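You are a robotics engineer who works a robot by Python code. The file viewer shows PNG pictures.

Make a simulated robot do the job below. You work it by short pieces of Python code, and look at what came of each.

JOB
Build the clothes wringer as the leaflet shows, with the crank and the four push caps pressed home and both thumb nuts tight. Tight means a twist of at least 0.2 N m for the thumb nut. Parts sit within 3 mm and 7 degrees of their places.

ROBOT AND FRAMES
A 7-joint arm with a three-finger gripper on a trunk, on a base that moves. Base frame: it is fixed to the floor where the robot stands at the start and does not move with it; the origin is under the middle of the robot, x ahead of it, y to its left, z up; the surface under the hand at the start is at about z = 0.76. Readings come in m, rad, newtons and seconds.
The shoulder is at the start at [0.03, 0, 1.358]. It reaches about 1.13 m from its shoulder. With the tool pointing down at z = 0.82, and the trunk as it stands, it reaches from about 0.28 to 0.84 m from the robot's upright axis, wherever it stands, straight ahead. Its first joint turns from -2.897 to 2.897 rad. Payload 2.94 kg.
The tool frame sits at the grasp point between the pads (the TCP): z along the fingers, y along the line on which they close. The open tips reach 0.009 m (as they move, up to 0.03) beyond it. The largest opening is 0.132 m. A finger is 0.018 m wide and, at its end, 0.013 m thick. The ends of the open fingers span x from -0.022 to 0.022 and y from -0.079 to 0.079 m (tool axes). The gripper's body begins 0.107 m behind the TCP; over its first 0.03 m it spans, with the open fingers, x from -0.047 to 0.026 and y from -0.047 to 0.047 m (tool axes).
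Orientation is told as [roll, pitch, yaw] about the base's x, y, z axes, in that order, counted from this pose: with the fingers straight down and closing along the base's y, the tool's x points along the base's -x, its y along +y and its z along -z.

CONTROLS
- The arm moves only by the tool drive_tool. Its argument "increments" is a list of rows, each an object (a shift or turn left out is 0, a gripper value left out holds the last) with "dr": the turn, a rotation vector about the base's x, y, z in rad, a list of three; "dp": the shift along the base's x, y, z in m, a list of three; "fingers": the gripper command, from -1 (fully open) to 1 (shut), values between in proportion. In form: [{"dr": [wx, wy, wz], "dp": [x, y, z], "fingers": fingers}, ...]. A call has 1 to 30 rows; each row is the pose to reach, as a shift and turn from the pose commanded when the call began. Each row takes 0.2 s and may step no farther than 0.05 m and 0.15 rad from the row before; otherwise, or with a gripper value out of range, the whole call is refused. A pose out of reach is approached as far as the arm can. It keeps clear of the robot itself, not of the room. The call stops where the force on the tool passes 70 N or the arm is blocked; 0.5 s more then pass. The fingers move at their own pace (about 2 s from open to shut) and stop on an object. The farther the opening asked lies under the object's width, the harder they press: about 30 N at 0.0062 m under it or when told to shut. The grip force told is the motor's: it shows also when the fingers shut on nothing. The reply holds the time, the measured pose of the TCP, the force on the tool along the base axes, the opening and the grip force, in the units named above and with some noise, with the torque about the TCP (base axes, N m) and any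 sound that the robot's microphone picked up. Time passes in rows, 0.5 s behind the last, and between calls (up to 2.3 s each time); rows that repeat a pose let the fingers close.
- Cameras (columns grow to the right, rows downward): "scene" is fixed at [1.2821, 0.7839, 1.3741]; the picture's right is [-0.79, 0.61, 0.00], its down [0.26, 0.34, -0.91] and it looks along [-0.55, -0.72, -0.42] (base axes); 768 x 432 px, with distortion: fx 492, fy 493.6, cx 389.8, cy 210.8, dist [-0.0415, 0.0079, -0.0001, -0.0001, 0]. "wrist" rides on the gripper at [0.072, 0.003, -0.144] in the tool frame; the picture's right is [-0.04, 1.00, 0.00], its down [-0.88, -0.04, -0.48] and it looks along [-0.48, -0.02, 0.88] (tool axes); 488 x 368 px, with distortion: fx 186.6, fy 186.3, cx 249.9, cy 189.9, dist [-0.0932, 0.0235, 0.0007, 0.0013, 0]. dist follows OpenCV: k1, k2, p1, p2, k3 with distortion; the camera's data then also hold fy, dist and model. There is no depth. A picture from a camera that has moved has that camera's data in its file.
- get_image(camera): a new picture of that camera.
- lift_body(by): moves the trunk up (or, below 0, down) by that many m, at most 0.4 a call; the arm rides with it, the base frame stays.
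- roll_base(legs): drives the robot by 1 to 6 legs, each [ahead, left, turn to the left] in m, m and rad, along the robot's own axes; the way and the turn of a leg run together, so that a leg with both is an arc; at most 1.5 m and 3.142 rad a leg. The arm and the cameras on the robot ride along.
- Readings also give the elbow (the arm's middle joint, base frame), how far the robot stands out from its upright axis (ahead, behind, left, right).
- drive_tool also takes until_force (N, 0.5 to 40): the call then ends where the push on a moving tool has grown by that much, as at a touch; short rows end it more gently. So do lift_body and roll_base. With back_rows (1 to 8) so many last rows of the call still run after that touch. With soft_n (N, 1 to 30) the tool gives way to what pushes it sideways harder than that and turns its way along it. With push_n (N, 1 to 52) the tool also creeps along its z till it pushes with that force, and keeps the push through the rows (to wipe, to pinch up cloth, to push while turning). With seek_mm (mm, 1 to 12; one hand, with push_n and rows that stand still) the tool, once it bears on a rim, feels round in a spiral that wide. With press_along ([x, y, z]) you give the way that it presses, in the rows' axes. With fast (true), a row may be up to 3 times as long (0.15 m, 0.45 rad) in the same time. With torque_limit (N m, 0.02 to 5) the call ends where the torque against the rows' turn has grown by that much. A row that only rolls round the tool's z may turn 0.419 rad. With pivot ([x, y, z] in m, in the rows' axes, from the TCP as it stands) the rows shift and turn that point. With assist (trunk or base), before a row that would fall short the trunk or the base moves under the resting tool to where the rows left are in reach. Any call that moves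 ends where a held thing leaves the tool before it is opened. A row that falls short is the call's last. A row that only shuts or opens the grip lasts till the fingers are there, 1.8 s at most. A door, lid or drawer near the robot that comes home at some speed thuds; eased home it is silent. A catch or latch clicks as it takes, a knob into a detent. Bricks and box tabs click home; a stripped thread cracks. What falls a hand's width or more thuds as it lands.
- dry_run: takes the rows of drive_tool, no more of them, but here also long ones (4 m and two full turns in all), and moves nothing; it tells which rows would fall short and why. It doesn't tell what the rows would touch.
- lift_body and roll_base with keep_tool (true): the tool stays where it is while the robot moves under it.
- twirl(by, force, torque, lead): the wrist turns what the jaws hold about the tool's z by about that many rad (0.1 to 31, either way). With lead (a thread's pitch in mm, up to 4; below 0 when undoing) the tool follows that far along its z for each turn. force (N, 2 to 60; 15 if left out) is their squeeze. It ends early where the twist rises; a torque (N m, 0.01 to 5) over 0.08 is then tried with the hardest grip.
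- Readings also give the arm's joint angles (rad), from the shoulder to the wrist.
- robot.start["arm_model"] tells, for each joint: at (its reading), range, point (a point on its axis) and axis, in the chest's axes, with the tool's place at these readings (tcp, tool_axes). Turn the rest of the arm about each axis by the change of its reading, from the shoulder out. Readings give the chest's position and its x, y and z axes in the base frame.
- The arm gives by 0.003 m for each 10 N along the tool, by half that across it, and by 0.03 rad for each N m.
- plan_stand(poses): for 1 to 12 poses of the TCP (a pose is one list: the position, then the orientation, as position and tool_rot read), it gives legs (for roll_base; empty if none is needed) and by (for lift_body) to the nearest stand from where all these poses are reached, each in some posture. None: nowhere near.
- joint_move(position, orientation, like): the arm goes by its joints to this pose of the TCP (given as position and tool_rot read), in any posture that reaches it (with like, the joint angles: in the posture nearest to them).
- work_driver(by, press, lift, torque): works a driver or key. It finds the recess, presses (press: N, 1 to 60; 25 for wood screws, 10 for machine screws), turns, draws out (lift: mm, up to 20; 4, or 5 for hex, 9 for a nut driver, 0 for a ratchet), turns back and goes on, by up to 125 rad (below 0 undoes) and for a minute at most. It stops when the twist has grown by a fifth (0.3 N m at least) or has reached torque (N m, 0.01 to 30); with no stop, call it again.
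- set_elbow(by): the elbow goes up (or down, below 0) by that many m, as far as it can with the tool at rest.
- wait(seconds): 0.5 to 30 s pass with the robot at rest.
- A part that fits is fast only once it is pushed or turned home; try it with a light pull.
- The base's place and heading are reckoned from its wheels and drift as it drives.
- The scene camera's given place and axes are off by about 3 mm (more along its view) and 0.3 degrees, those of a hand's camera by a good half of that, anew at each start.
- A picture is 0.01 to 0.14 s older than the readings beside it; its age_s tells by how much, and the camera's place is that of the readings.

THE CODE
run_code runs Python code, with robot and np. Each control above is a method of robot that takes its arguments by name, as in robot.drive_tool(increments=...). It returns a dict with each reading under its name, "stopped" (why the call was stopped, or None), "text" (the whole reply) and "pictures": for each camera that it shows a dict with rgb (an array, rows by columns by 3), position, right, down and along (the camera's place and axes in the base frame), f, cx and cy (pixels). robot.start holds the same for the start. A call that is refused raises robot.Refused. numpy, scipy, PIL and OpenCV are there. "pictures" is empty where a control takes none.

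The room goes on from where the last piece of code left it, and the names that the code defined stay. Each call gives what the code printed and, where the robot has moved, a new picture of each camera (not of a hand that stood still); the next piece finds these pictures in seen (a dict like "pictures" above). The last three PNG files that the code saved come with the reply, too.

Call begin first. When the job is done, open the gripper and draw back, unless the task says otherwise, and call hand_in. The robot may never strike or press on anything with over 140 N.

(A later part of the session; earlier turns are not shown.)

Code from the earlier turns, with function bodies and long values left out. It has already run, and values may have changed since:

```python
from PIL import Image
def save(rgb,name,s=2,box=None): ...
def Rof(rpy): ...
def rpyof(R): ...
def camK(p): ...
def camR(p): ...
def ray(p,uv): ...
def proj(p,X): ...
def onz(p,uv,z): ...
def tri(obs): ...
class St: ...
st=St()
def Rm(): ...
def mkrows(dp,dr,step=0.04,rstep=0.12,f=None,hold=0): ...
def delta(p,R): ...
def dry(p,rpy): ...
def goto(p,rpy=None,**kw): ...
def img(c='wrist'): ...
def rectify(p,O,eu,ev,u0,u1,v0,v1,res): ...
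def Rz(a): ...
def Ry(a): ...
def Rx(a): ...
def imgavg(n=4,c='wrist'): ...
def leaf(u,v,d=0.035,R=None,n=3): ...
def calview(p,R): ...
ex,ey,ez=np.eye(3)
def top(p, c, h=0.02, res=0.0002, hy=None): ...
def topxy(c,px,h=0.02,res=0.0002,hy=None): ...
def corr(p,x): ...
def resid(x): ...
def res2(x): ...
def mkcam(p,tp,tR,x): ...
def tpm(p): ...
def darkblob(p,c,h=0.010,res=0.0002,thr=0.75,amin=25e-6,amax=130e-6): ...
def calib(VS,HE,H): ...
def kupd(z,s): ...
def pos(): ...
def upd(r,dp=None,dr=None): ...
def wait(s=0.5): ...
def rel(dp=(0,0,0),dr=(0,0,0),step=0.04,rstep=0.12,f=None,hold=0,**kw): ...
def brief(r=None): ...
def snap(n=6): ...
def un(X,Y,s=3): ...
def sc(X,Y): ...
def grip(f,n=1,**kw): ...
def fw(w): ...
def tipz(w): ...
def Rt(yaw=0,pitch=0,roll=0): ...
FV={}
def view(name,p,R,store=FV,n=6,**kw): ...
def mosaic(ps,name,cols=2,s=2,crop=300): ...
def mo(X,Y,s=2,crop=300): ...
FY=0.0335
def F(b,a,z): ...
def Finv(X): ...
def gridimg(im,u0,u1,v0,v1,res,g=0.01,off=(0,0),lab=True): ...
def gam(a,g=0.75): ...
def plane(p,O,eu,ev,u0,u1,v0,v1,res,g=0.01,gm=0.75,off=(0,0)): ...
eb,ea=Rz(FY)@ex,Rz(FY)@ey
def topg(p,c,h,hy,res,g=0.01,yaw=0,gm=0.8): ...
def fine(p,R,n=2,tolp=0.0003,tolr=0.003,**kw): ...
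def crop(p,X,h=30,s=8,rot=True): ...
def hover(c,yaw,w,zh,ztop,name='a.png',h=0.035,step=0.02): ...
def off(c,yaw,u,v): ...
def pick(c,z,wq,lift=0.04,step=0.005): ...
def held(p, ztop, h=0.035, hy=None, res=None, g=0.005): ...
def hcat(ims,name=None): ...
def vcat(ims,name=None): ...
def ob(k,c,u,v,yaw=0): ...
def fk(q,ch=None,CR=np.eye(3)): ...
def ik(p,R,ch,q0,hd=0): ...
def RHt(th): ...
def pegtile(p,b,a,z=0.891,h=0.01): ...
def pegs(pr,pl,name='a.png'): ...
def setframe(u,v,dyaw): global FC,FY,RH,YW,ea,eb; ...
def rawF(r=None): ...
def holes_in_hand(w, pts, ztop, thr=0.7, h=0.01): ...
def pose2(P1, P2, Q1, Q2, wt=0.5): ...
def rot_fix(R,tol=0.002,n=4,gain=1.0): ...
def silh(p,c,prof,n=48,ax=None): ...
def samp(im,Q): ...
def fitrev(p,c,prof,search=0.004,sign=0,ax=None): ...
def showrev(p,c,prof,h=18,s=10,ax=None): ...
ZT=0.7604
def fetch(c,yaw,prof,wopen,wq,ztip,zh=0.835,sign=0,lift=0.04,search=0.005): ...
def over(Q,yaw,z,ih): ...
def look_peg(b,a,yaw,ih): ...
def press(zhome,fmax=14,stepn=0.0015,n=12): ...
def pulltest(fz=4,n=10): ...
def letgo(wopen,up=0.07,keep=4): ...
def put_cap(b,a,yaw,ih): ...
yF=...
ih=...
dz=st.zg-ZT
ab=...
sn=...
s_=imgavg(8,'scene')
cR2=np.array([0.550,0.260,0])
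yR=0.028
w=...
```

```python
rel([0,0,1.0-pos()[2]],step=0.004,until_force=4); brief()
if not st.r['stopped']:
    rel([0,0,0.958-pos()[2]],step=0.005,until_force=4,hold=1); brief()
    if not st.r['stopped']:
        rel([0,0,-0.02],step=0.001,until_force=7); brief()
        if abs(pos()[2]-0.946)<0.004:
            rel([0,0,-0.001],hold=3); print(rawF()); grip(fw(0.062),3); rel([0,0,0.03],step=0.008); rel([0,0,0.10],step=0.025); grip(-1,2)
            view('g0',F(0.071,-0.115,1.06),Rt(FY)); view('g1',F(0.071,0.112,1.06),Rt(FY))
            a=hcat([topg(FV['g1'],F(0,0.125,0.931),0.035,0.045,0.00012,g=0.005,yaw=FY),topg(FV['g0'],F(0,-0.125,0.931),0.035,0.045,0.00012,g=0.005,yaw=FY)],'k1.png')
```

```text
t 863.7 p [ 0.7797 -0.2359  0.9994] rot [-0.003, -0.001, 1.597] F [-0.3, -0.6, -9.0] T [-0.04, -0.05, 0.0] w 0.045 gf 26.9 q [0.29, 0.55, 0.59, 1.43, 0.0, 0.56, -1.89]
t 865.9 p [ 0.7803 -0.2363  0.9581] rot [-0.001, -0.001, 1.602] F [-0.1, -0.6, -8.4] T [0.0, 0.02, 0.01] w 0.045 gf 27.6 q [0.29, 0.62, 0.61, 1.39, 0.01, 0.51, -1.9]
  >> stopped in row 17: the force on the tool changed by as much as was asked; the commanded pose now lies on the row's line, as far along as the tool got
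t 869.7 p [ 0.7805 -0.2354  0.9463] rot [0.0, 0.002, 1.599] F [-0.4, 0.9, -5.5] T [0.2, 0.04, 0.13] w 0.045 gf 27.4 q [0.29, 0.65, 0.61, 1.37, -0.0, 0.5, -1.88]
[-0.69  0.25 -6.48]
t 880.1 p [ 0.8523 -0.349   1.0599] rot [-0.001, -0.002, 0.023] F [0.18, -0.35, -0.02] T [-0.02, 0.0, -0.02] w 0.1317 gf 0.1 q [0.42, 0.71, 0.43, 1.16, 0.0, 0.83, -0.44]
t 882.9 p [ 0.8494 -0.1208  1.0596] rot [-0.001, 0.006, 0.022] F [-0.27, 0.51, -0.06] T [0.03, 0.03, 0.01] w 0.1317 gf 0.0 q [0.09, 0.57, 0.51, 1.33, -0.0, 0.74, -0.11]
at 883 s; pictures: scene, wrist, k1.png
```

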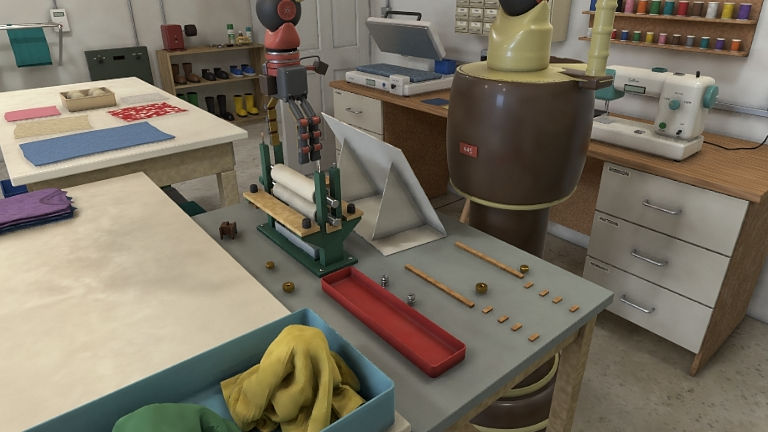

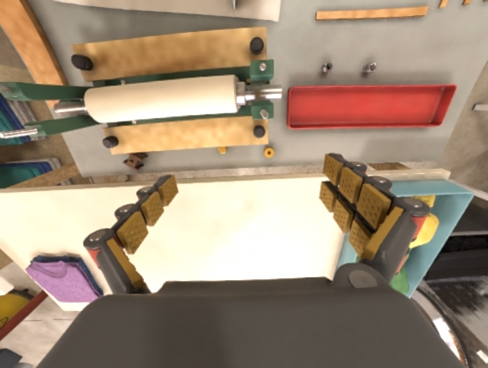

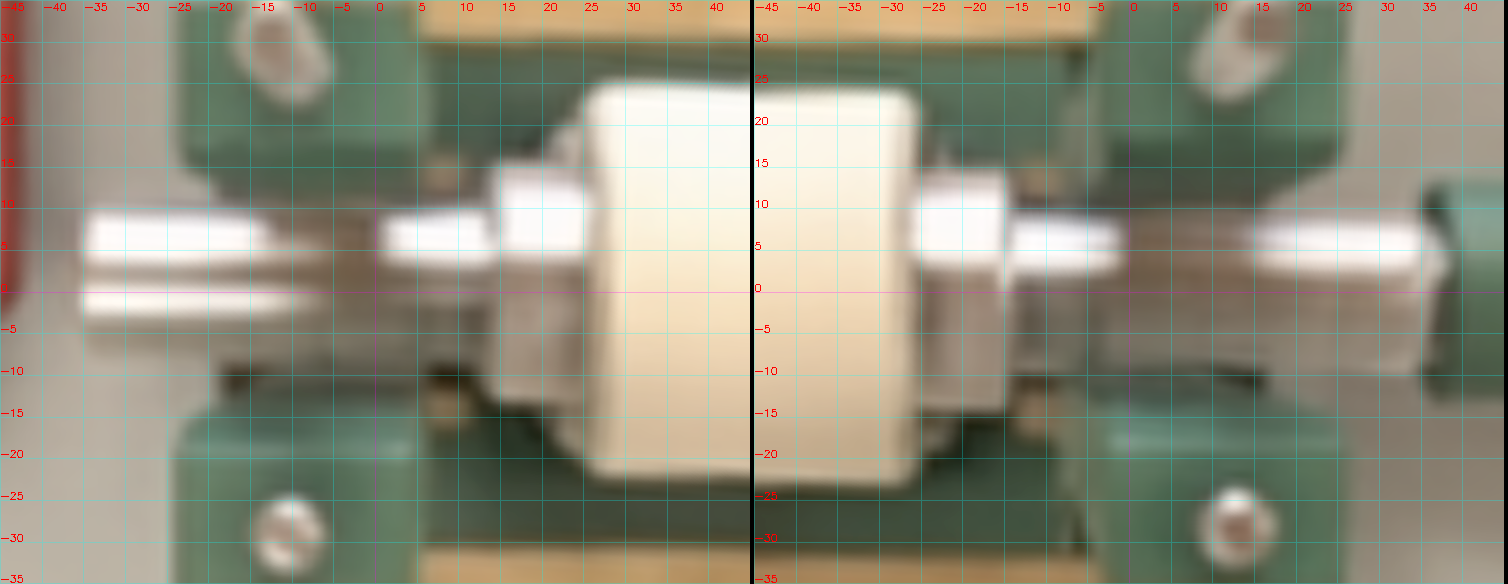

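```python
cB=[0.913,-0.403]; yB=0.983
goto([0.90,-0.38,1.07],Rt(yB),f=fw(0.048)); grip(fw(0.048),2); goto([0.915,-0.405,0.95],Rt(yB),step=0.02)
w=hover(cB,yB,0.048,0.86,0.792,name='k2.png',step=0.012,h=0.03)
# side faces from earlier oblique views (first base stand)
fd=np.array([np.cos(yB),np.sin(yB),0]); fn=np.array([-np.sin(yB),np.cos(yB),0]); c0=np.array([0.9126,-0.3978,0])
a=hcat([plane(FV['R3'],c0-0.0175*fn,fd,ez,-0.03,0.03,0.75,0.81,0.00012,g=0.005,gm=0.55),plane(FV['R3'],c0-0.019*fd,-fn,ez,-0.03,0.03,0.75,0.81,0.00012,g=0.005,gm=0.55),plane(FV['R3'],c0,-fn,ez,-0.03,0.03,0.75,0.81,0.00012,g=0.005,gm=0.55)],'k1.png')
```

```text
t 893.2 p [ 0.9128 -0.4028  0.8603] rot [0.002, 0.002, 0.983] F [0.28, 0.15, 0.29] T [0.02, 0.03, -0.01] w 0.0482 gf 0.1 q [0.44, 1.29, 0.29, 0.69, 0.0, 0.86, -1.43]
at 893 s; pictures: scene, wrist, k2.png, k1.png
```

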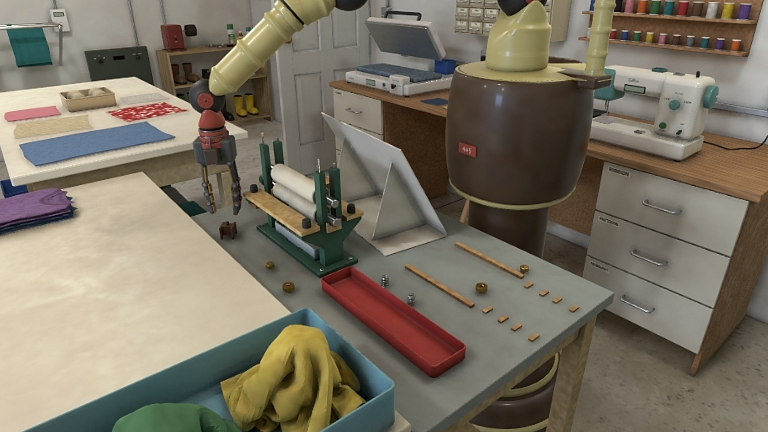

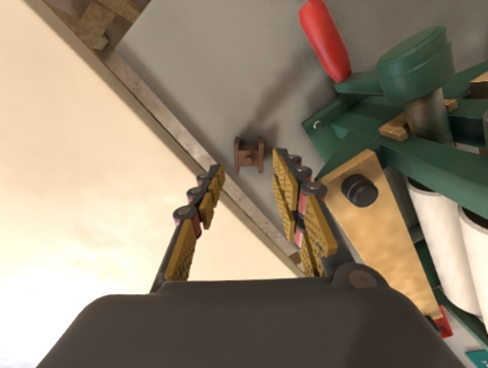

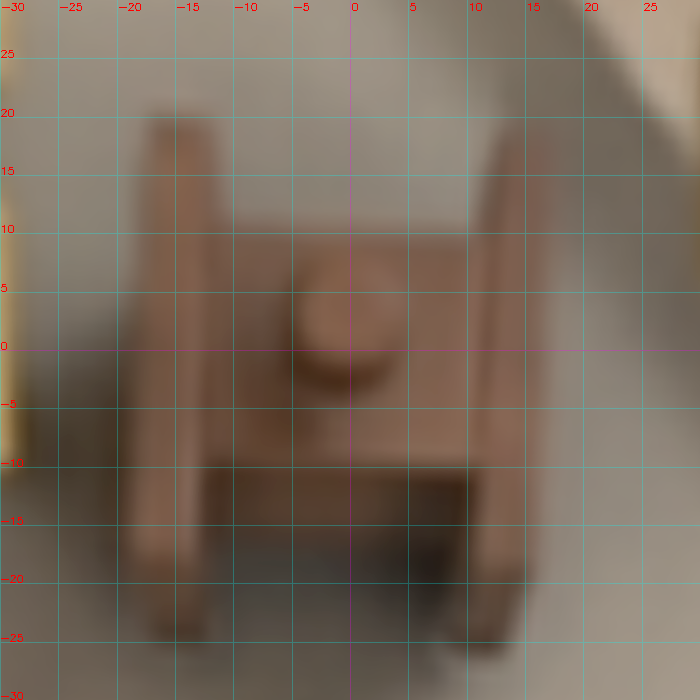

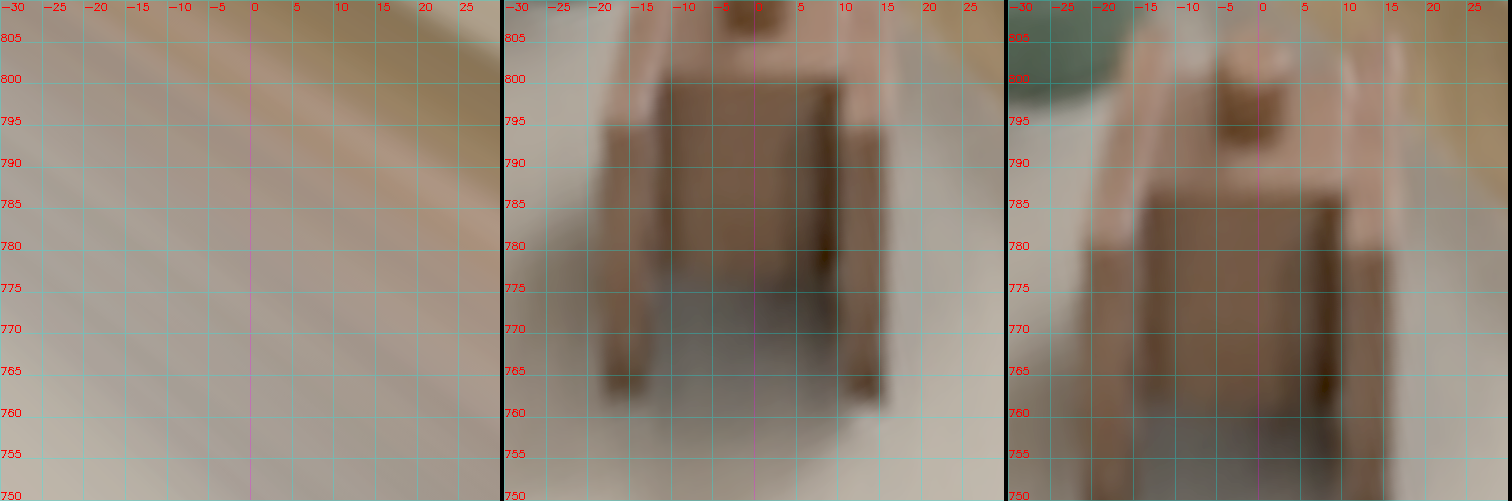

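```python
c_=off(cB,yB,-1.2,0.3); rel(dr=[0,0,-0.037],hold=1)
w=pick(c_,0.7855+0.0297,0.030,lift=0.04)
def blockcheck(a_):
    fine(F(0,a_,1.09),Rt(FY)); rel([0,0,1.012+st.zg-ZT-pos()[2]],step=0.005,until_force=3,hold=2); w=snap(8); brief()
    return hcat([topg(w,F(0,a_,1.002),0.035,0.03,0.00012,g=0.005,yaw=FY),topg(w,F(0,a_,pos()[2]+0.7934-st.zg),0.035,0.03,0.00012,g=0.005,yaw=FY,gm=0.6)],'k1.png')
if w is not None:
    goto([0.915,-0.405,1.11],step=0.03); goto(F(0,-0.13,1.11),Rt(FY),step=0.03); a=blockcheck(-0.13)
```

```text
t 896.7 p [ 0.9122 -0.4017  0.8153] rot [0.003, 0.0, 0.947] F [0.2, 1.1, 0.8] T [-0.02, 0.01, 0.01] w 0.0482 gf 0.2 q [0.44, 1.41, 0.26, 0.61, 0.0, 0.86, -1.39]
t 898.5 p [ 0.9123 -0.4016  0.8158] rot [0.008, 0.002, 0.948] F [-0.05, 0.05, 0.39] T [-0.03, 0.0, -0.01] w 0.0351 gf 17.5 q [0.44, 1.42, 0.25, 0.6, 0.0, 0.87, -1.39]
t 899.9 p [ 0.9126 -0.4011  0.8552] rot [0.008, 0.002, 0.948] F [0.02, 0.43, 0.01] T [0.01, -0.02, -0.01] w 0.0351 gf 17.3 q [0.44, 1.31, 0.28, 0.68, 0.0, 0.87, -1.39]
t 907.9 p [ 0.7827 -0.3645  1.0667] rot [-0.006, -0.002, 0.028] F [0.36, -0.03, -0.24] T [-0.01, 0.02, -0.01] w 0.0351 gf 17.3 q [0.48, 0.56, 0.51, 1.33, -0.0, 0.74, -0.51]
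at 908 s; pictures: scene, wrist, k1.png
```

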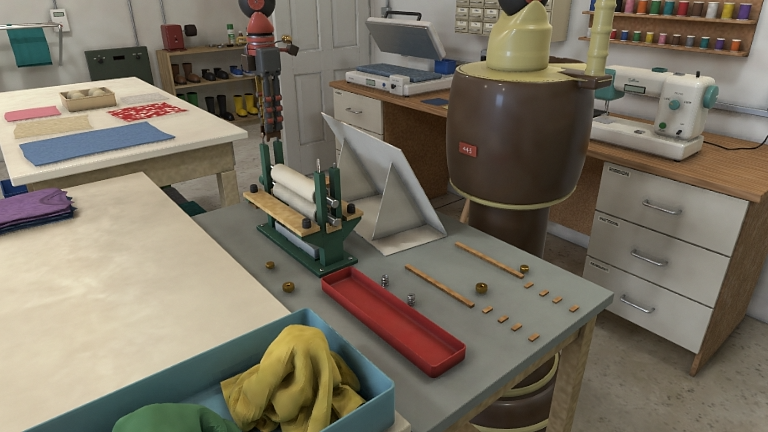

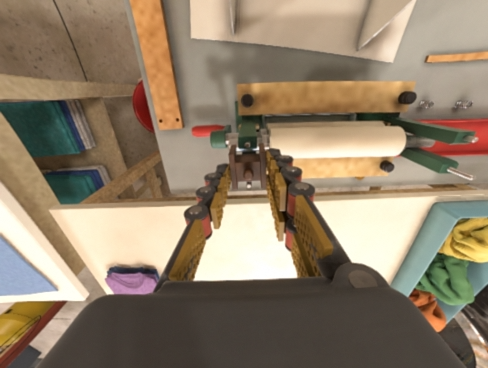

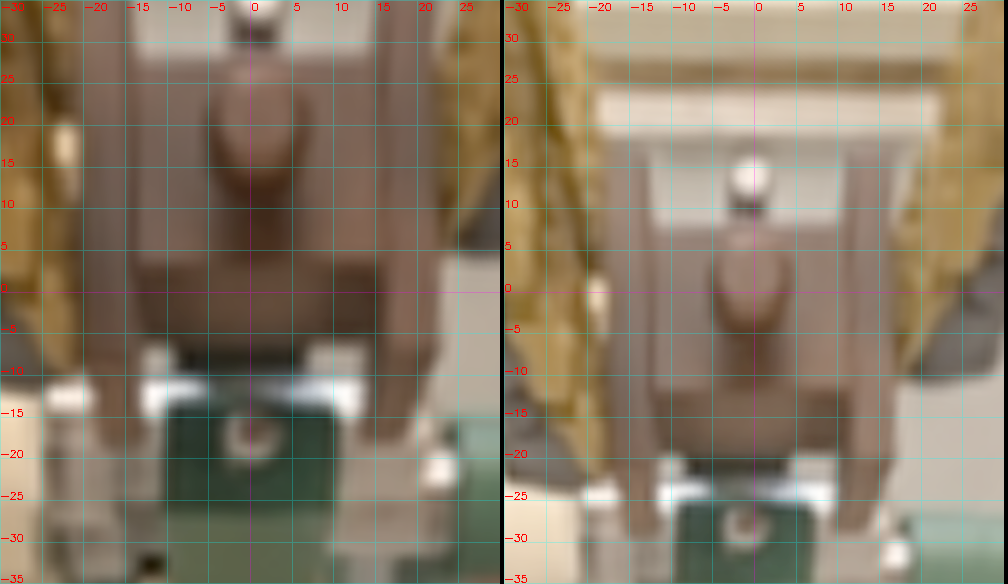

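```python
def seat_block():
    zexp=0.940+st.zg-0.7694
    rel([0,0,0.992+st.zg-ZT-0.009-pos()[2]],step=0.002,until_force=3); brief()
    if not st.r['stopped']:
        rel([0,0,zexp+0.008-pos()[2]],step=0.004,until_force=3)
        if not st.r['stopped']: rel([0,0,-0.014],step=0.001,until_force=3)
    brief(); print('above expected',round((pos()[2]-zexp)*1000,1)); return pos()[2]-zexp
rel(0.002*eb-0.0007*ea,hold=1); d=seat_block()
w=snap(6); s_=imgavg(8,'scene'); a=hcat([crop(w,F(0,-0.13,0.96),45,5),crop(s_,F(0,-0.13,0.96),30,8,False)],'k1.png')
```

```text
>> stopped in row 8: the force on the tool changed by as much as was asked; the commanded pose now lies on the row's line, as far along as the tool got
t 910.8 p [ 0.7828 -0.3668  1.0572] rot [-0.004, -0.002, 0.028] F [0.1, 0.2, 0.6] T [-0.01, 0.03, -0.01] w 0.0351 gf 17.2 q [0.48, 0.58, 0.51, 1.32, -0.0, 0.73, -0.51]
t 910.8 p [ 0.7828 -0.3668  1.0572] rot [-0.004, -0.002, 0.028] F [0.1, 0.2, 0.6] T [-0.01, 0.03, -0.01] w 0.0351 gf 17.2 q [0.48, 0.58, 0.51, 1.32, -0.0, 0.73, -0.51]
above expected 70.8
at 911 s; pictures: scene, wrist, k1.png
```

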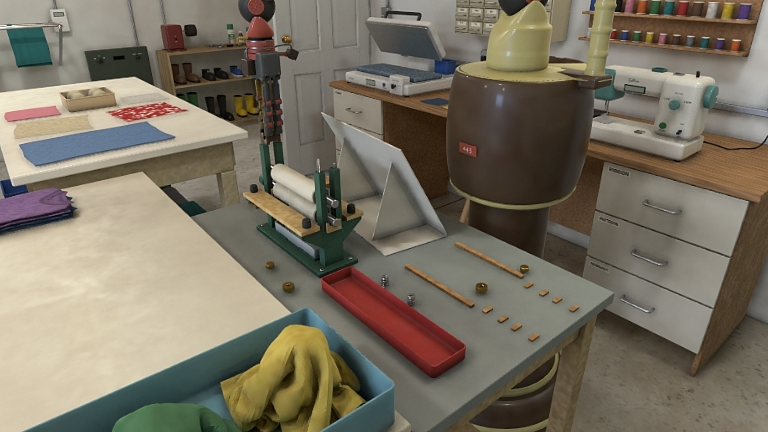

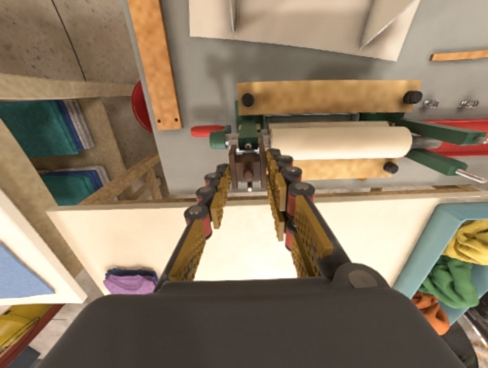

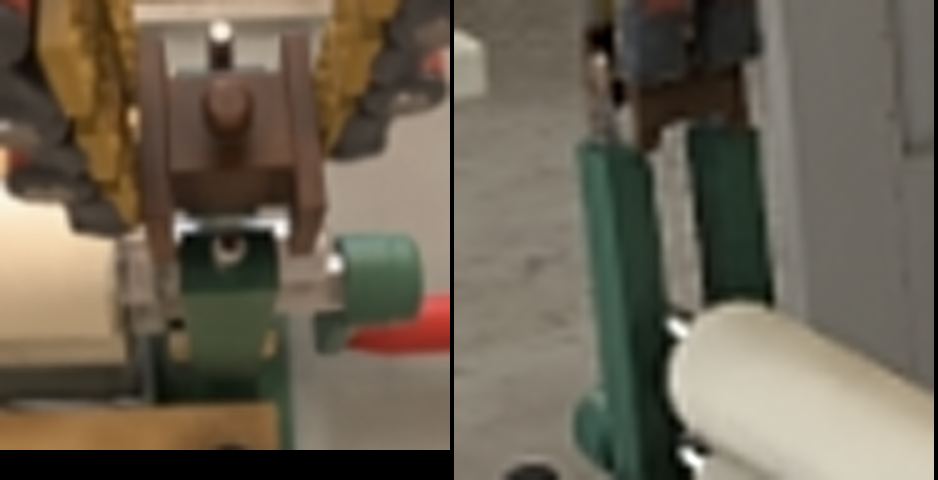

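```python
rel([0,0,0.003],hold=2); w=snap(10); brief(); zb=pos()[2]+ZT-st.zg
a=hcat([topg(w,F(0,-0.13,1.002),0.035,0.025,0.0001,g=0.005,yaw=FY,gm=0.6),topg(w,F(0,-0.13,zb),0.035,0.025,0.0001,g=0.005,yaw=FY,gm=0.6),topg(w,F(0,-0.13,zb+0.033),0.035,0.025,0.0001,g=0.005,yaw=FY,gm=0.6)],'k1.png')
```

```text
t 911.4 p [ 0.7831 -0.3659  1.0597] rot [-0.004, -0.002, 0.028] F [-0.17, -0.27, -0.38] T [-0.02, -0.01, 0.0] w 0.0351 gf 17.6 q [0.48, 0.57, 0.51, 1.32, -0.0, 0.73, -0.51]
at 911 s; pictures: scene, wrist, k1.png
```

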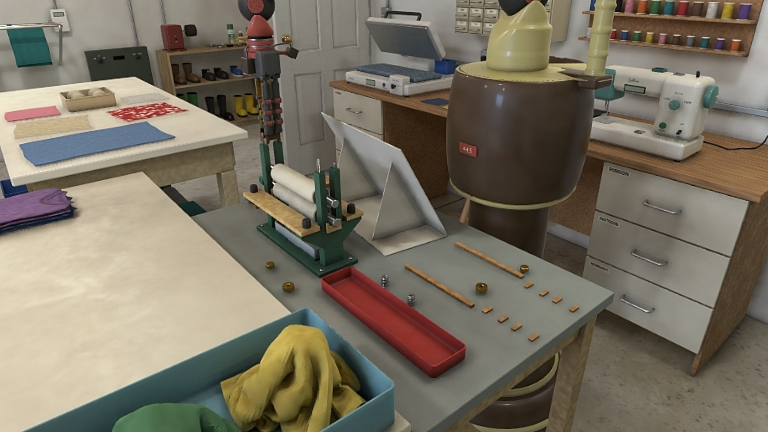

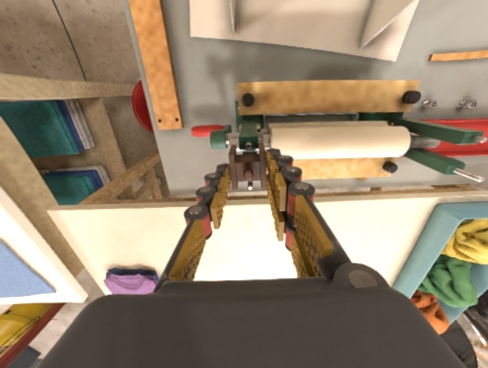

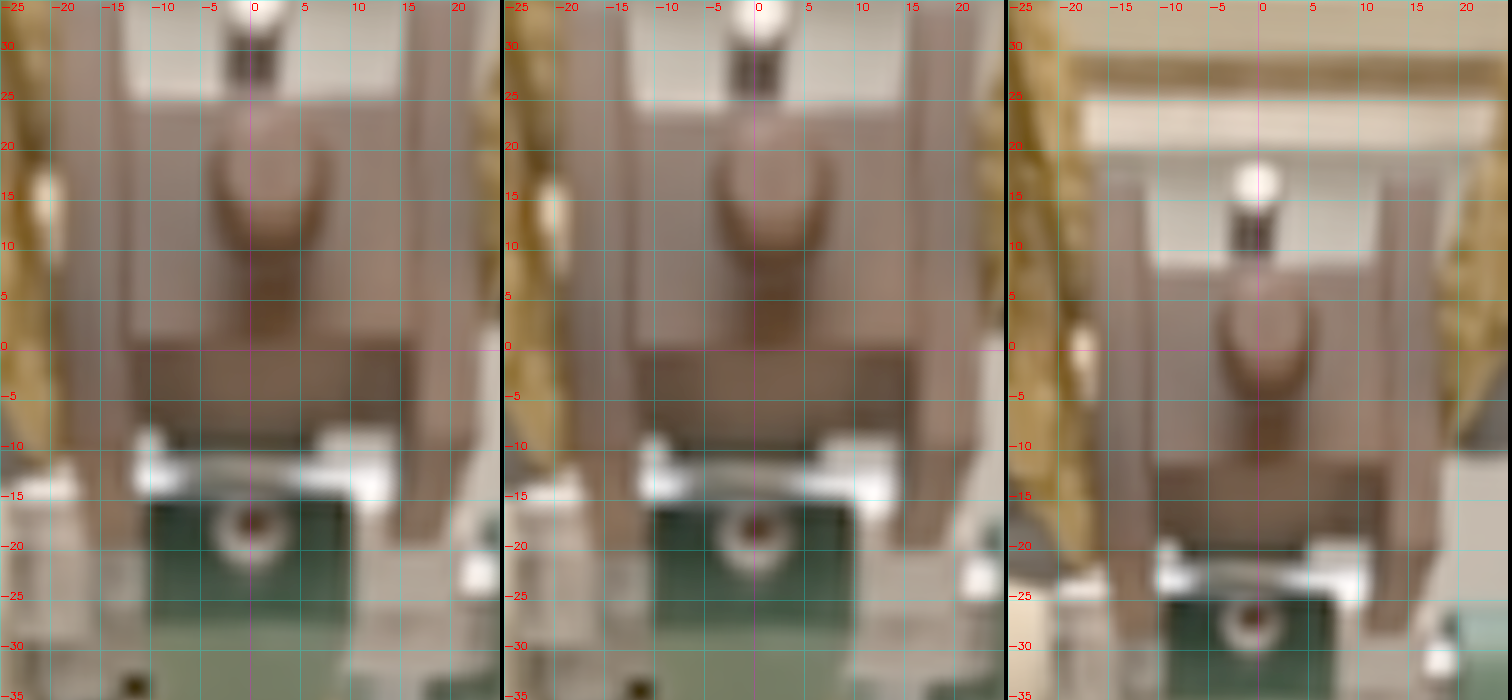

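```python
rel(0.0004*eb+0.0013*ea,hold=2); d=seat_block()
w=snap(6); s_=imgavg(8,'scene'); a=hcat([crop(w,F(0,-0.13,0.96),45,5),crop(s_,F(0,-0.13,0.96),30,8,False)],'k1.png')
```

```text
t 914.7 p [ 0.7835 -0.3646  1.0384] rot [-0.005, -0.005, 0.031] F [1.9, -0.6, 0.5] T [-0.02, -0.01, -0.02] w 0.0351 gf 16.8 q [0.48, 0.6, 0.52, 1.31, -0.0, 0.7, -0.5]
  >> stopped in row 12: the force on the tool changed by as much as was asked; the commanded pose now lies on the row's line, as far along as the tool got
t 917.9 p [ 0.7845 -0.3642  0.9943] rot [-0.005, -0.003, 0.029] F [2.2, -1.2, -1.3] T [-0.04, -0.08, -0.03] w 0.0351 gf 17.7 q [0.48, 0.66, 0.54, 1.28, -0.0, 0.64, -0.5]
above expected 7.9
at 918 s; pictures: scene, wrist, k1.png
```

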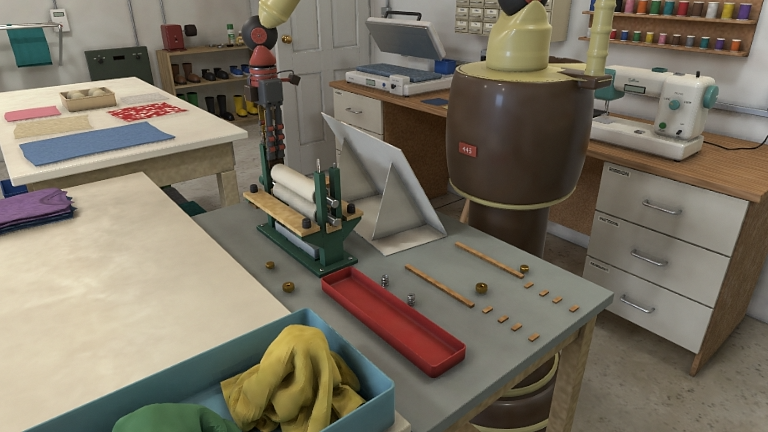

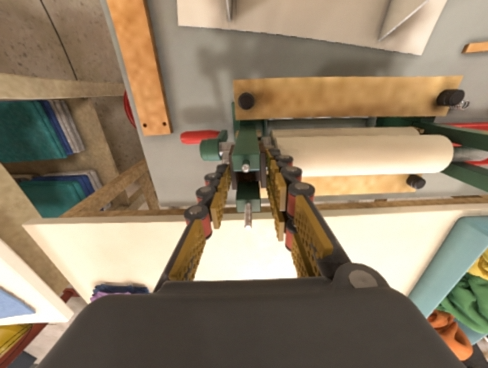

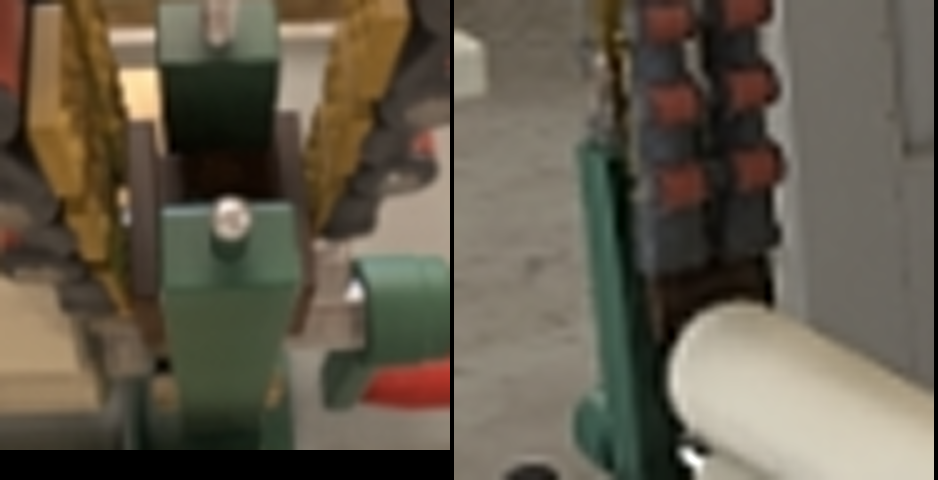

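```python
rel([0.0008,-0.0005,0.0005],hold=4); print(rawF())
zexp=0.940+st.zg-0.7694
rel([0,0,-0.014],step=0.001,until_force=3); brief(); print((pos()[2]-zexp)*1000)
r=rel([0,0,-0.001],hold=4); print(rawF(),r['wrist_torque'],(r['position'][2]-zexp)*1000)
```

```text
[ 0.25  0.   -0.13]
  >> stopped in row 10: the force on the tool changed by as much as was asked; the commanded pose now lies on the row's line, as far along as the tool got
t 921.6 p [ 0.7839 -0.365   0.9879] rot [-0.005, -0.001, 0.028] F [-0.4, 0.0, 0.2] T [0.03, -0.01, -0.01] w 0.0351 gf 17.0 q [0.48, 0.68, 0.54, 1.27, -0.0, 0.64, -0.5]
1.5274736063585204
[-0.62  1.28  2.41] [0.09, 0.01, 0.05] 1.4274736063585314
at 923 s; pictures: scene, wrist
```

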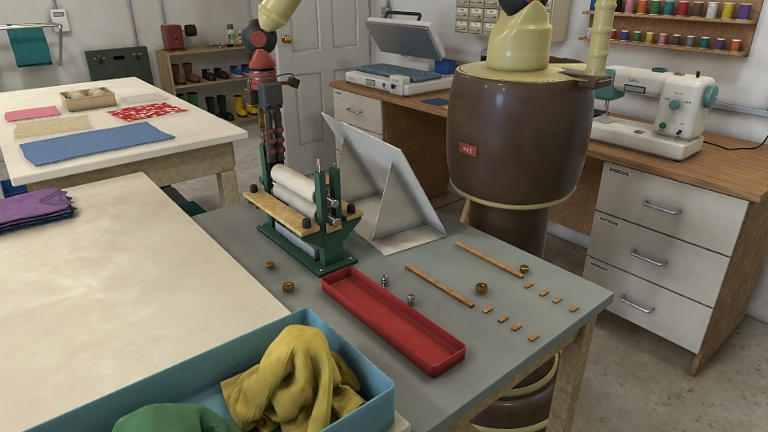

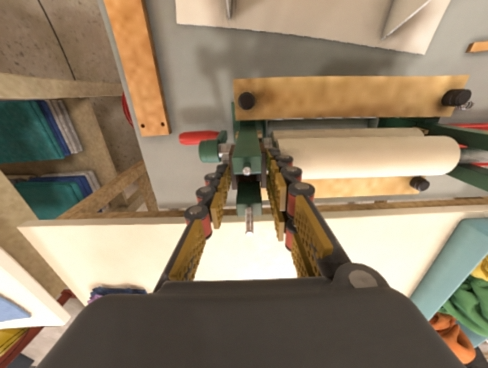

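```python
grip(fw(0.042),3); rel([0,0,0.02],step=0.005); rel([0,0,0.12],step=0.025,hold=1)
print(onz(FV['R1'],mo(1088,497),0.793))
goto([0.66,-0.55,1.12],Rt(FY),f=fw(0.048)); view('t0',[0.62,-0.57,0.97],Rt(FY),step=0.03)
a=topg(FV['t0'],[0.62,-0.56,0.775],0.22,0.07,0.0004,g=0.02); Image.fromarray(np.rot90(a,-1)).save('k1.png')
view('t1',[0.50,-0.57,0.93],Rt(FY),step=0.03)
Image.fromarray(topg(FV['t1'],[0.44,-0.56,0.793],0.05,0.05,0.00016,g=0.01,gm=0.6)).save('k2.png')
```

```text
[ 0.4383 -0.5205  0.793 ]
t 931.6 p [ 0.6201 -0.5677  0.9694] rot [-0.001, -0.003, 0.03] F [0.12, 0.01, -0.03] T [-0.01, 0.0, -0.02] w 0.0485 gf 0.0 q [0.88, 0.71, 0.55, 1.25, 0.0, 0.62, -0.91]
t 933.6 p [ 0.499  -0.5699  0.9309] rot [0.0, -0.001, 0.023] F [-0.3, 0.32, -0.26] T [-0.01, 0.01, -0.05] w 0.0485 gf 0.0 q [1.04, 0.64, 0.65, 1.39, 0.0, 0.46, -1.06]
at 934 s; pictures: scene, wrist, k1.png, k2.png
```

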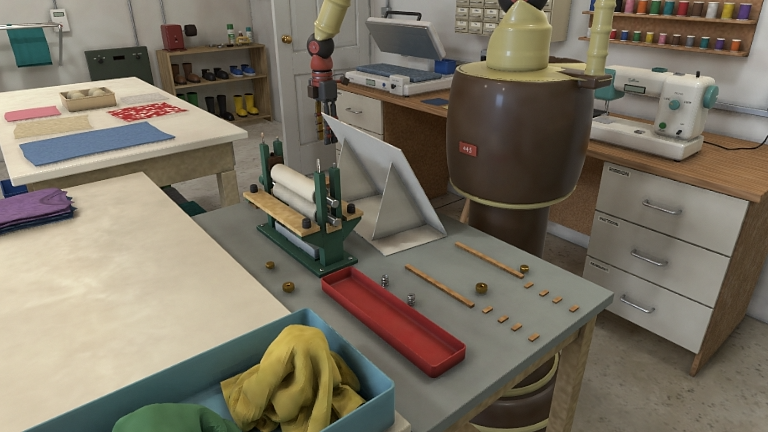

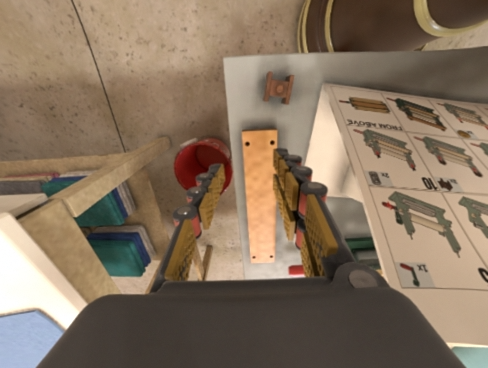

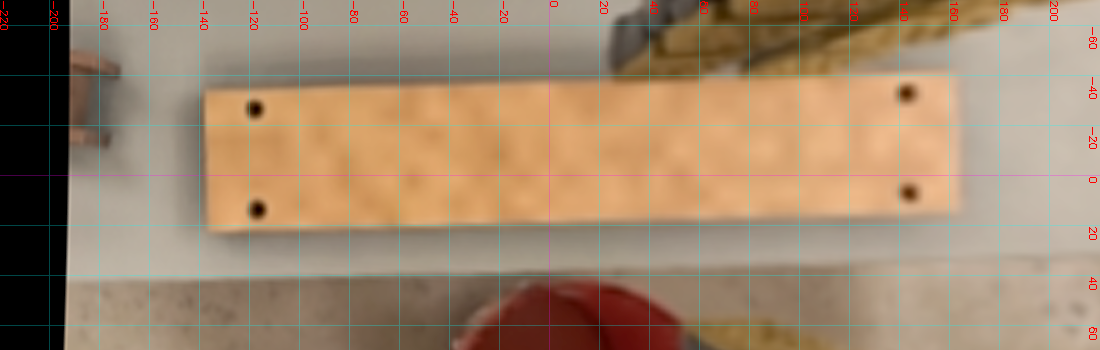

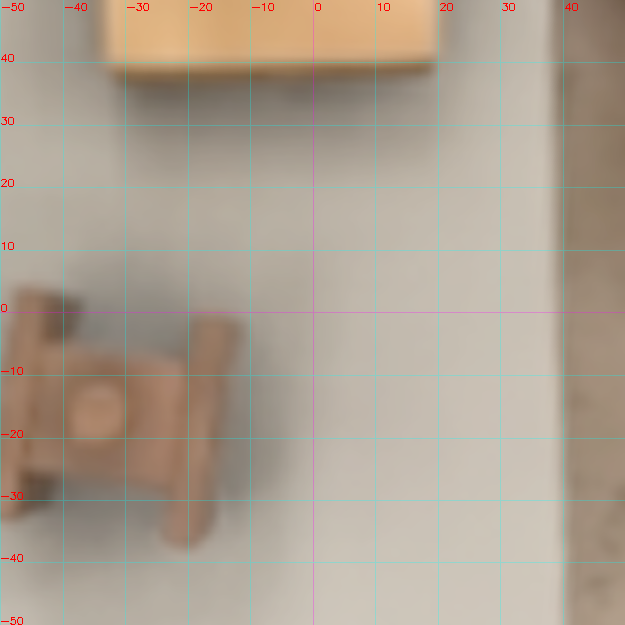

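```python
cB=[0.4233,-0.5265]; yB=-0.125
goto([0.425,-0.545,0.92],Rt(yB),step=0.02)
w=hover(cB,yB,0.045,0.86,0.7925,name='k2.png',step=0.012,h=0.03)
```

```text
t 938.7 p [ 0.4233 -0.5268  0.8601] rot [0.003, -0.006, -0.118] F [0.25, 0.16, 0.09] T [-0.01, -0.01, -0.01] w 0.0453 gf 0.1 q [1.13, 0.66, 0.77, 1.46, 0.03, 0.25, -1.03]
at 939 s; pictures: scene, wrist, k2.png
```

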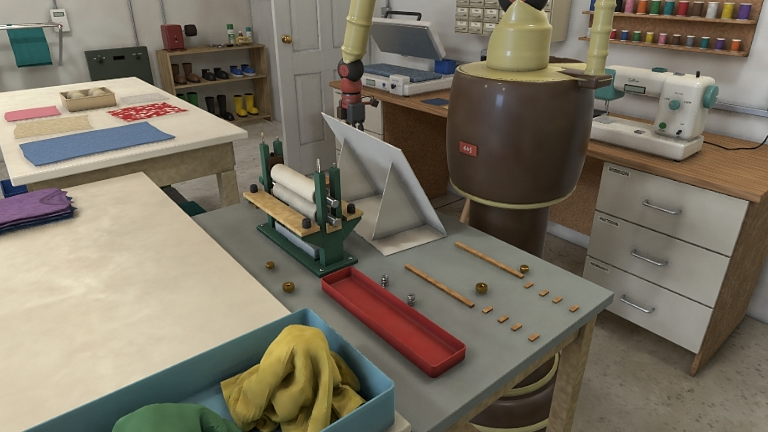

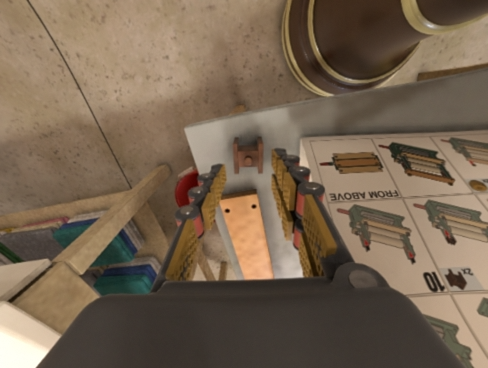

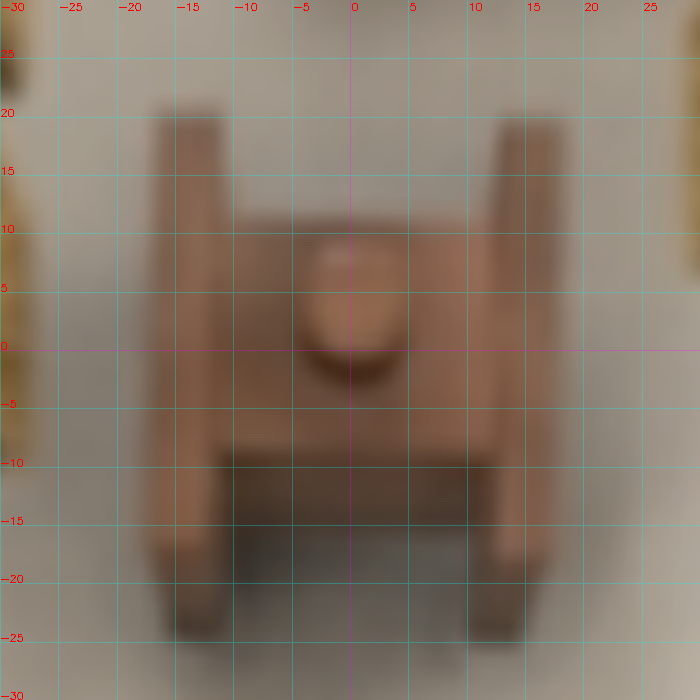

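```python
c_=off(cB,yB,0.3,1.2); rel(dr=[0,0,-0.024],hold=1)
w=pick(c_,0.7855+0.0297,0.030,lift=0.04)
def blockcheck(a_):
    fine(F(0,a_,1.10),Rt(FY)); rel([0,0,1.007+st.zg-ZT-pos()[2]],step=0.005,until_force=3,hold=2); w=snap(10); brief(); zb=pos()[2]+ZT-st.zg
    return hcat([topg(w,F(0,a_,1.002),0.032,0.02,0.0001,g=0.005,yaw=FY,gm=0.6),topg(w,F(0,a_,zb),0.032,0.02,0.0001,g=0.005,yaw=FY,gm=0.6),topg(w,F(0,a_,zb+0.033),0.032,0.02,0.0001,g=0.005,yaw=FY,gm=0.6)],'k1.png')
if w is not None:
    goto([0.425,-0.56,0.92],step=0.02); goto([0.47,-0.57,1.13],step=0.03); goto([0.70,-0.40,1.13],Rt(FY),step=0.035); goto(F(0,0.13,1.12),Rt(FY),step=0.035); a=blockcheck(0.13)
```

```text
t 942.0 p [ 0.4248 -0.5266  0.8156] rot [0.003, -0.004, -0.145] F [-0.2, -0.7, -0.5] T [0.01, -0.05, 0.0] w 0.0453 gf 0.1 q [1.13, 0.76, 0.78, 1.39, 0.03, 0.21, -1.0]
t 943.5 p [ 0.4251 -0.5266  0.8157] rot [0.003, -0.003, -0.146] F [-0.01, 0.13, -0.13] T [0.01, -0.01, 0.01] w 0.0348 gf 19.3 q [1.12, 0.76, 0.78, 1.39, 0.02, 0.22, -1.0]
t 944.8 p [ 0.4248 -0.5263  0.8553] rot [0.003, -0.003, -0.146] F [0.0, 0.08, -0.03] T [0.03, 0.03, -0.01] w 0.0348 gf 20.1 q [1.13, 0.67, 0.77, 1.45, 0.02, 0.25, -1.0]
t 957.8 p [ 0.7763 -0.1052  1.0645] rot [0.002, 0.003, 0.025] F [0.0, -0.13, 0.12] T [-0.02, 0.02, 0.0] w 0.0348 gf 19.5 q [0.08, 0.39, 0.6, 1.52, 0.0, 0.62, -0.1]
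at 958 s; pictures: scene, wrist, k1.png
```

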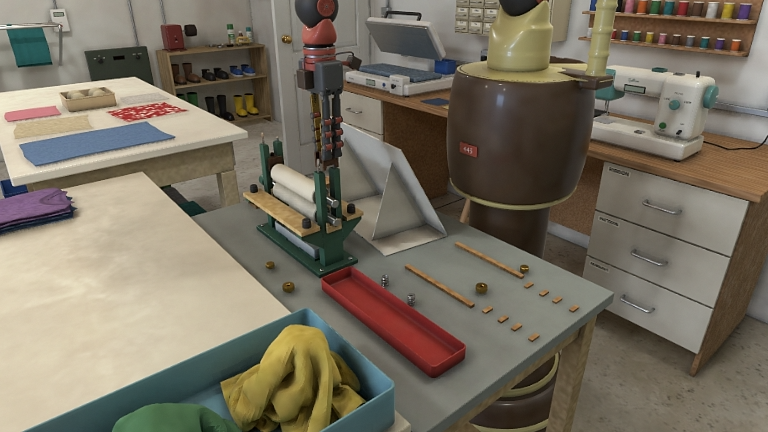

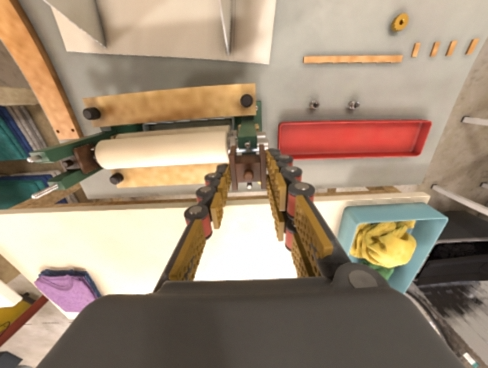

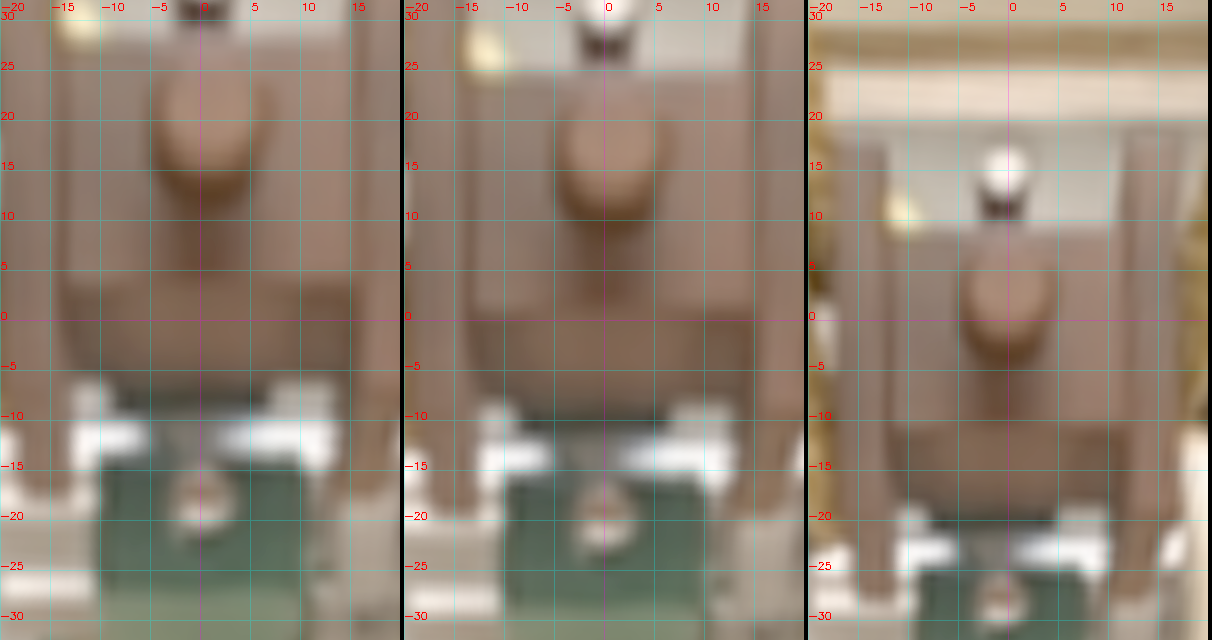

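```python
rel(0.0008*eb,hold=2); d=seat_block()
if abs(d)<0.003:
    r=rel([0,0,-0.001],hold=4); print(rawF()); grip(fw(0.042),3); rel([0,0,0.02],step=0.005); rel([0,0,0.10],step=0.025); grip(-1,2)
    view('g1',F(0.071,0.127,1.06),Rt(FY)); view('g0',F(0.071,-0.133,1.06),Rt(FY)); s_=imgavg(8,'scene')
    a=hcat([topg(FV['g1'],F(0,0.13,0.965),0.03,0.03,0.00012,g=0.005,yaw=FY,gm=0.6),topg(FV['g0'],F(0,-0.13,0.965),0.03,0.03,0.00012,g=0.005,yaw=FY,gm=0.6),crop(s_,F(0,0.13,0.94),31,8,False)],'k1.png')
```

```text
t 961.4 p [ 0.7776 -0.1051  1.0381] rot [0.004, 0.003, 0.025] F [0.8, -0.7, -0.3] T [-0.02, -0.01, 0.01] w 0.0348 gf 19.3 q [0.08, 0.44, 0.62, 1.5, 0.0, 0.58, -0.1]
  >> stopped in row 8: the force on the tool changed by as much as was asked; the commanded pose now lies on the row's line, as far along as the tool got
t 966.1 p [ 0.7772 -0.1051  0.9873] rot [0.002, 0.005, 0.025] F [-0.9, 0.2, 1.6] T [-0.04, 0.02, 0.03] w 0.0348 gf 19.5 q [0.08, 0.52, 0.65, 1.46, 0.0, 0.52, -0.1]
above expected 1.0
[-0.69  0.12  2.33]
t 974.9 p [ 0.8475 -0.1056  1.0593] rot [-0.002, -0.002, 0.024] F [0.38, 0.26, -0.02] T [0.0, 0.01, -0.01] w 0.1317 gf 0.0 q [0.07, 0.55, 0.53, 1.33, -0.0, 0.72, -0.09]
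t 978.3 p [ 0.8523 -0.3671  1.0594] rot [0.003, 0.0, 0.028] F [-0.1, -0.39, 0.2] T [0.0, 0.03, -0.02] w 0.1317 gf 0.0 q [0.44, 0.73, 0.43, 1.12, 0.0, 0.86, -0.47]
at 978 s; pictures: scene, wrist, k1.png
```

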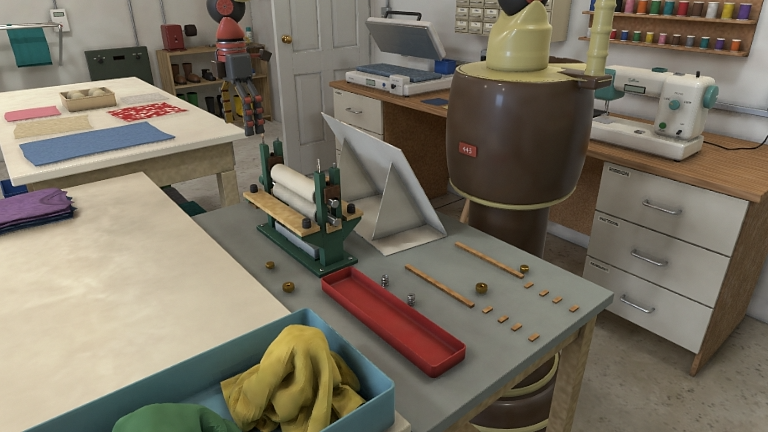

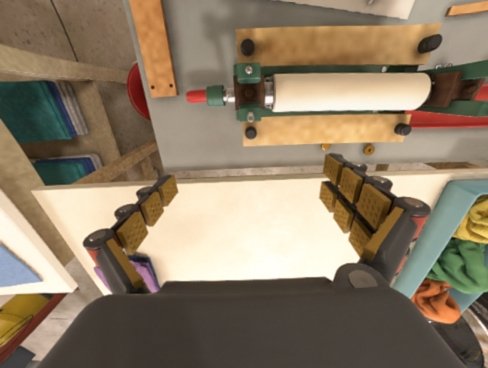

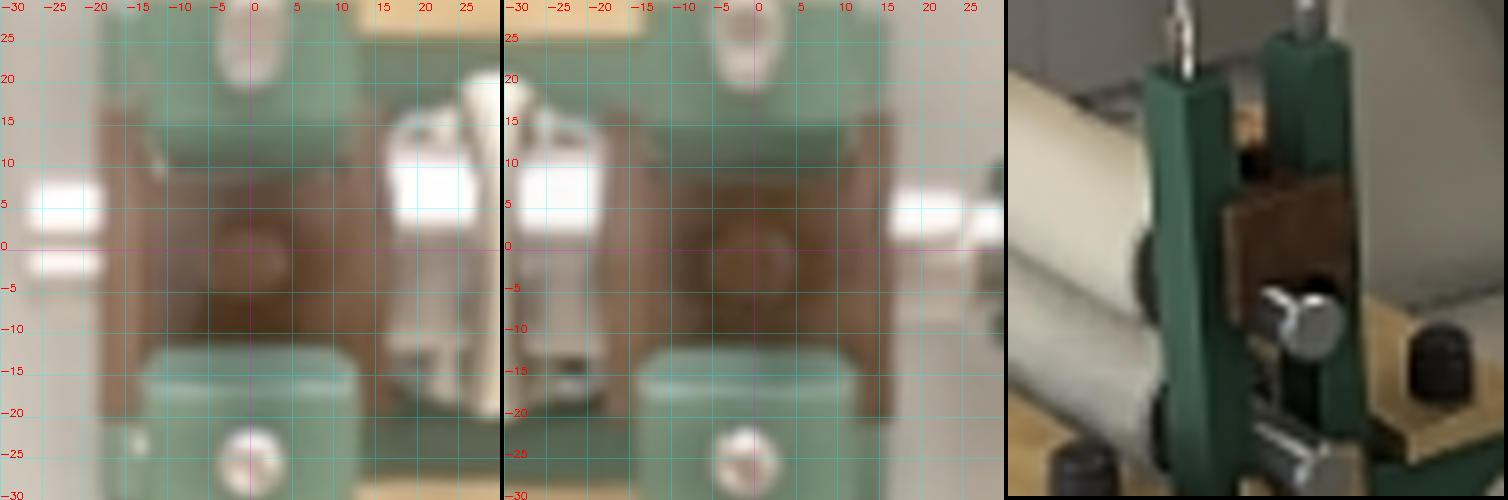

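```python
goto([0.78,-0.05,1.10],Rt(FY),f=fw(0.03)); goto([0.76,0.05,1.0],Rt(FY)); 
view('u0',[0.796,0.033,0.86],Rt(FY),step=0.025); view('u1',[0.794,0.128,0.86],Rt(FY))
def facing(p,c,h=0.02,z0=0.752,z1=0.80,res=0.0001):
    d=np.array([c[0],c[1],0])-p['position']; d[2]=0; d/=np.linalg.norm(d); return plane(p,[c[0],c[1],0],np.cross(d,ez),ez,-h,h,z0,z1,res,g=0.005)
a=hcat([topg(FV['u0'],[0.727,0.036,0.788],0.02,0.02,0.0001,g=0.005),topg(FV['u1'],[0.725,0.130,0.788],0.02,0.02,0.0001,g=0.005),facing(FV['B1'],[0.727,0.041],z1=0.81),facing(FV['B1'],[0.897,-0.181],z1=0.79)],'k1.png')
a=hcat([crop(FV['B1'],[0.727,0.041,0.775],20,10),crop(FV['B1'],[0.725,0.133,0.775],28,7),crop(FV['L3'],[0.897,-0.181,0.767],12,16),crop(FV['r3'],[0.44,0.2,0.767],14,14)],'k2.png')
```

```text
t 984.4 p [0.797  0.0321 0.8608] rot [0.004, -0.002, 0.026] F [0.58, 0.18, -0.43] T [0.03, -0.01, 0.03] w 0.0301 gf 0.0 q [-0.16, 0.8, 0.66, 1.25, 0.01, 0.42, 0.12]
t 986.0 p [0.7939 0.1289 0.8591] rot [-0.001, 0.002, 0.028] F [0.05, 0.41, 0.15] T [-0.05, 0.0, 0.0] w 0.0301 gf 0.0 q [-0.31, 0.84, 0.63, 1.2, 0.0, 0.46, 0.28]
at 986 s; pictures: scene, wrist, k1.png, k2.png
```

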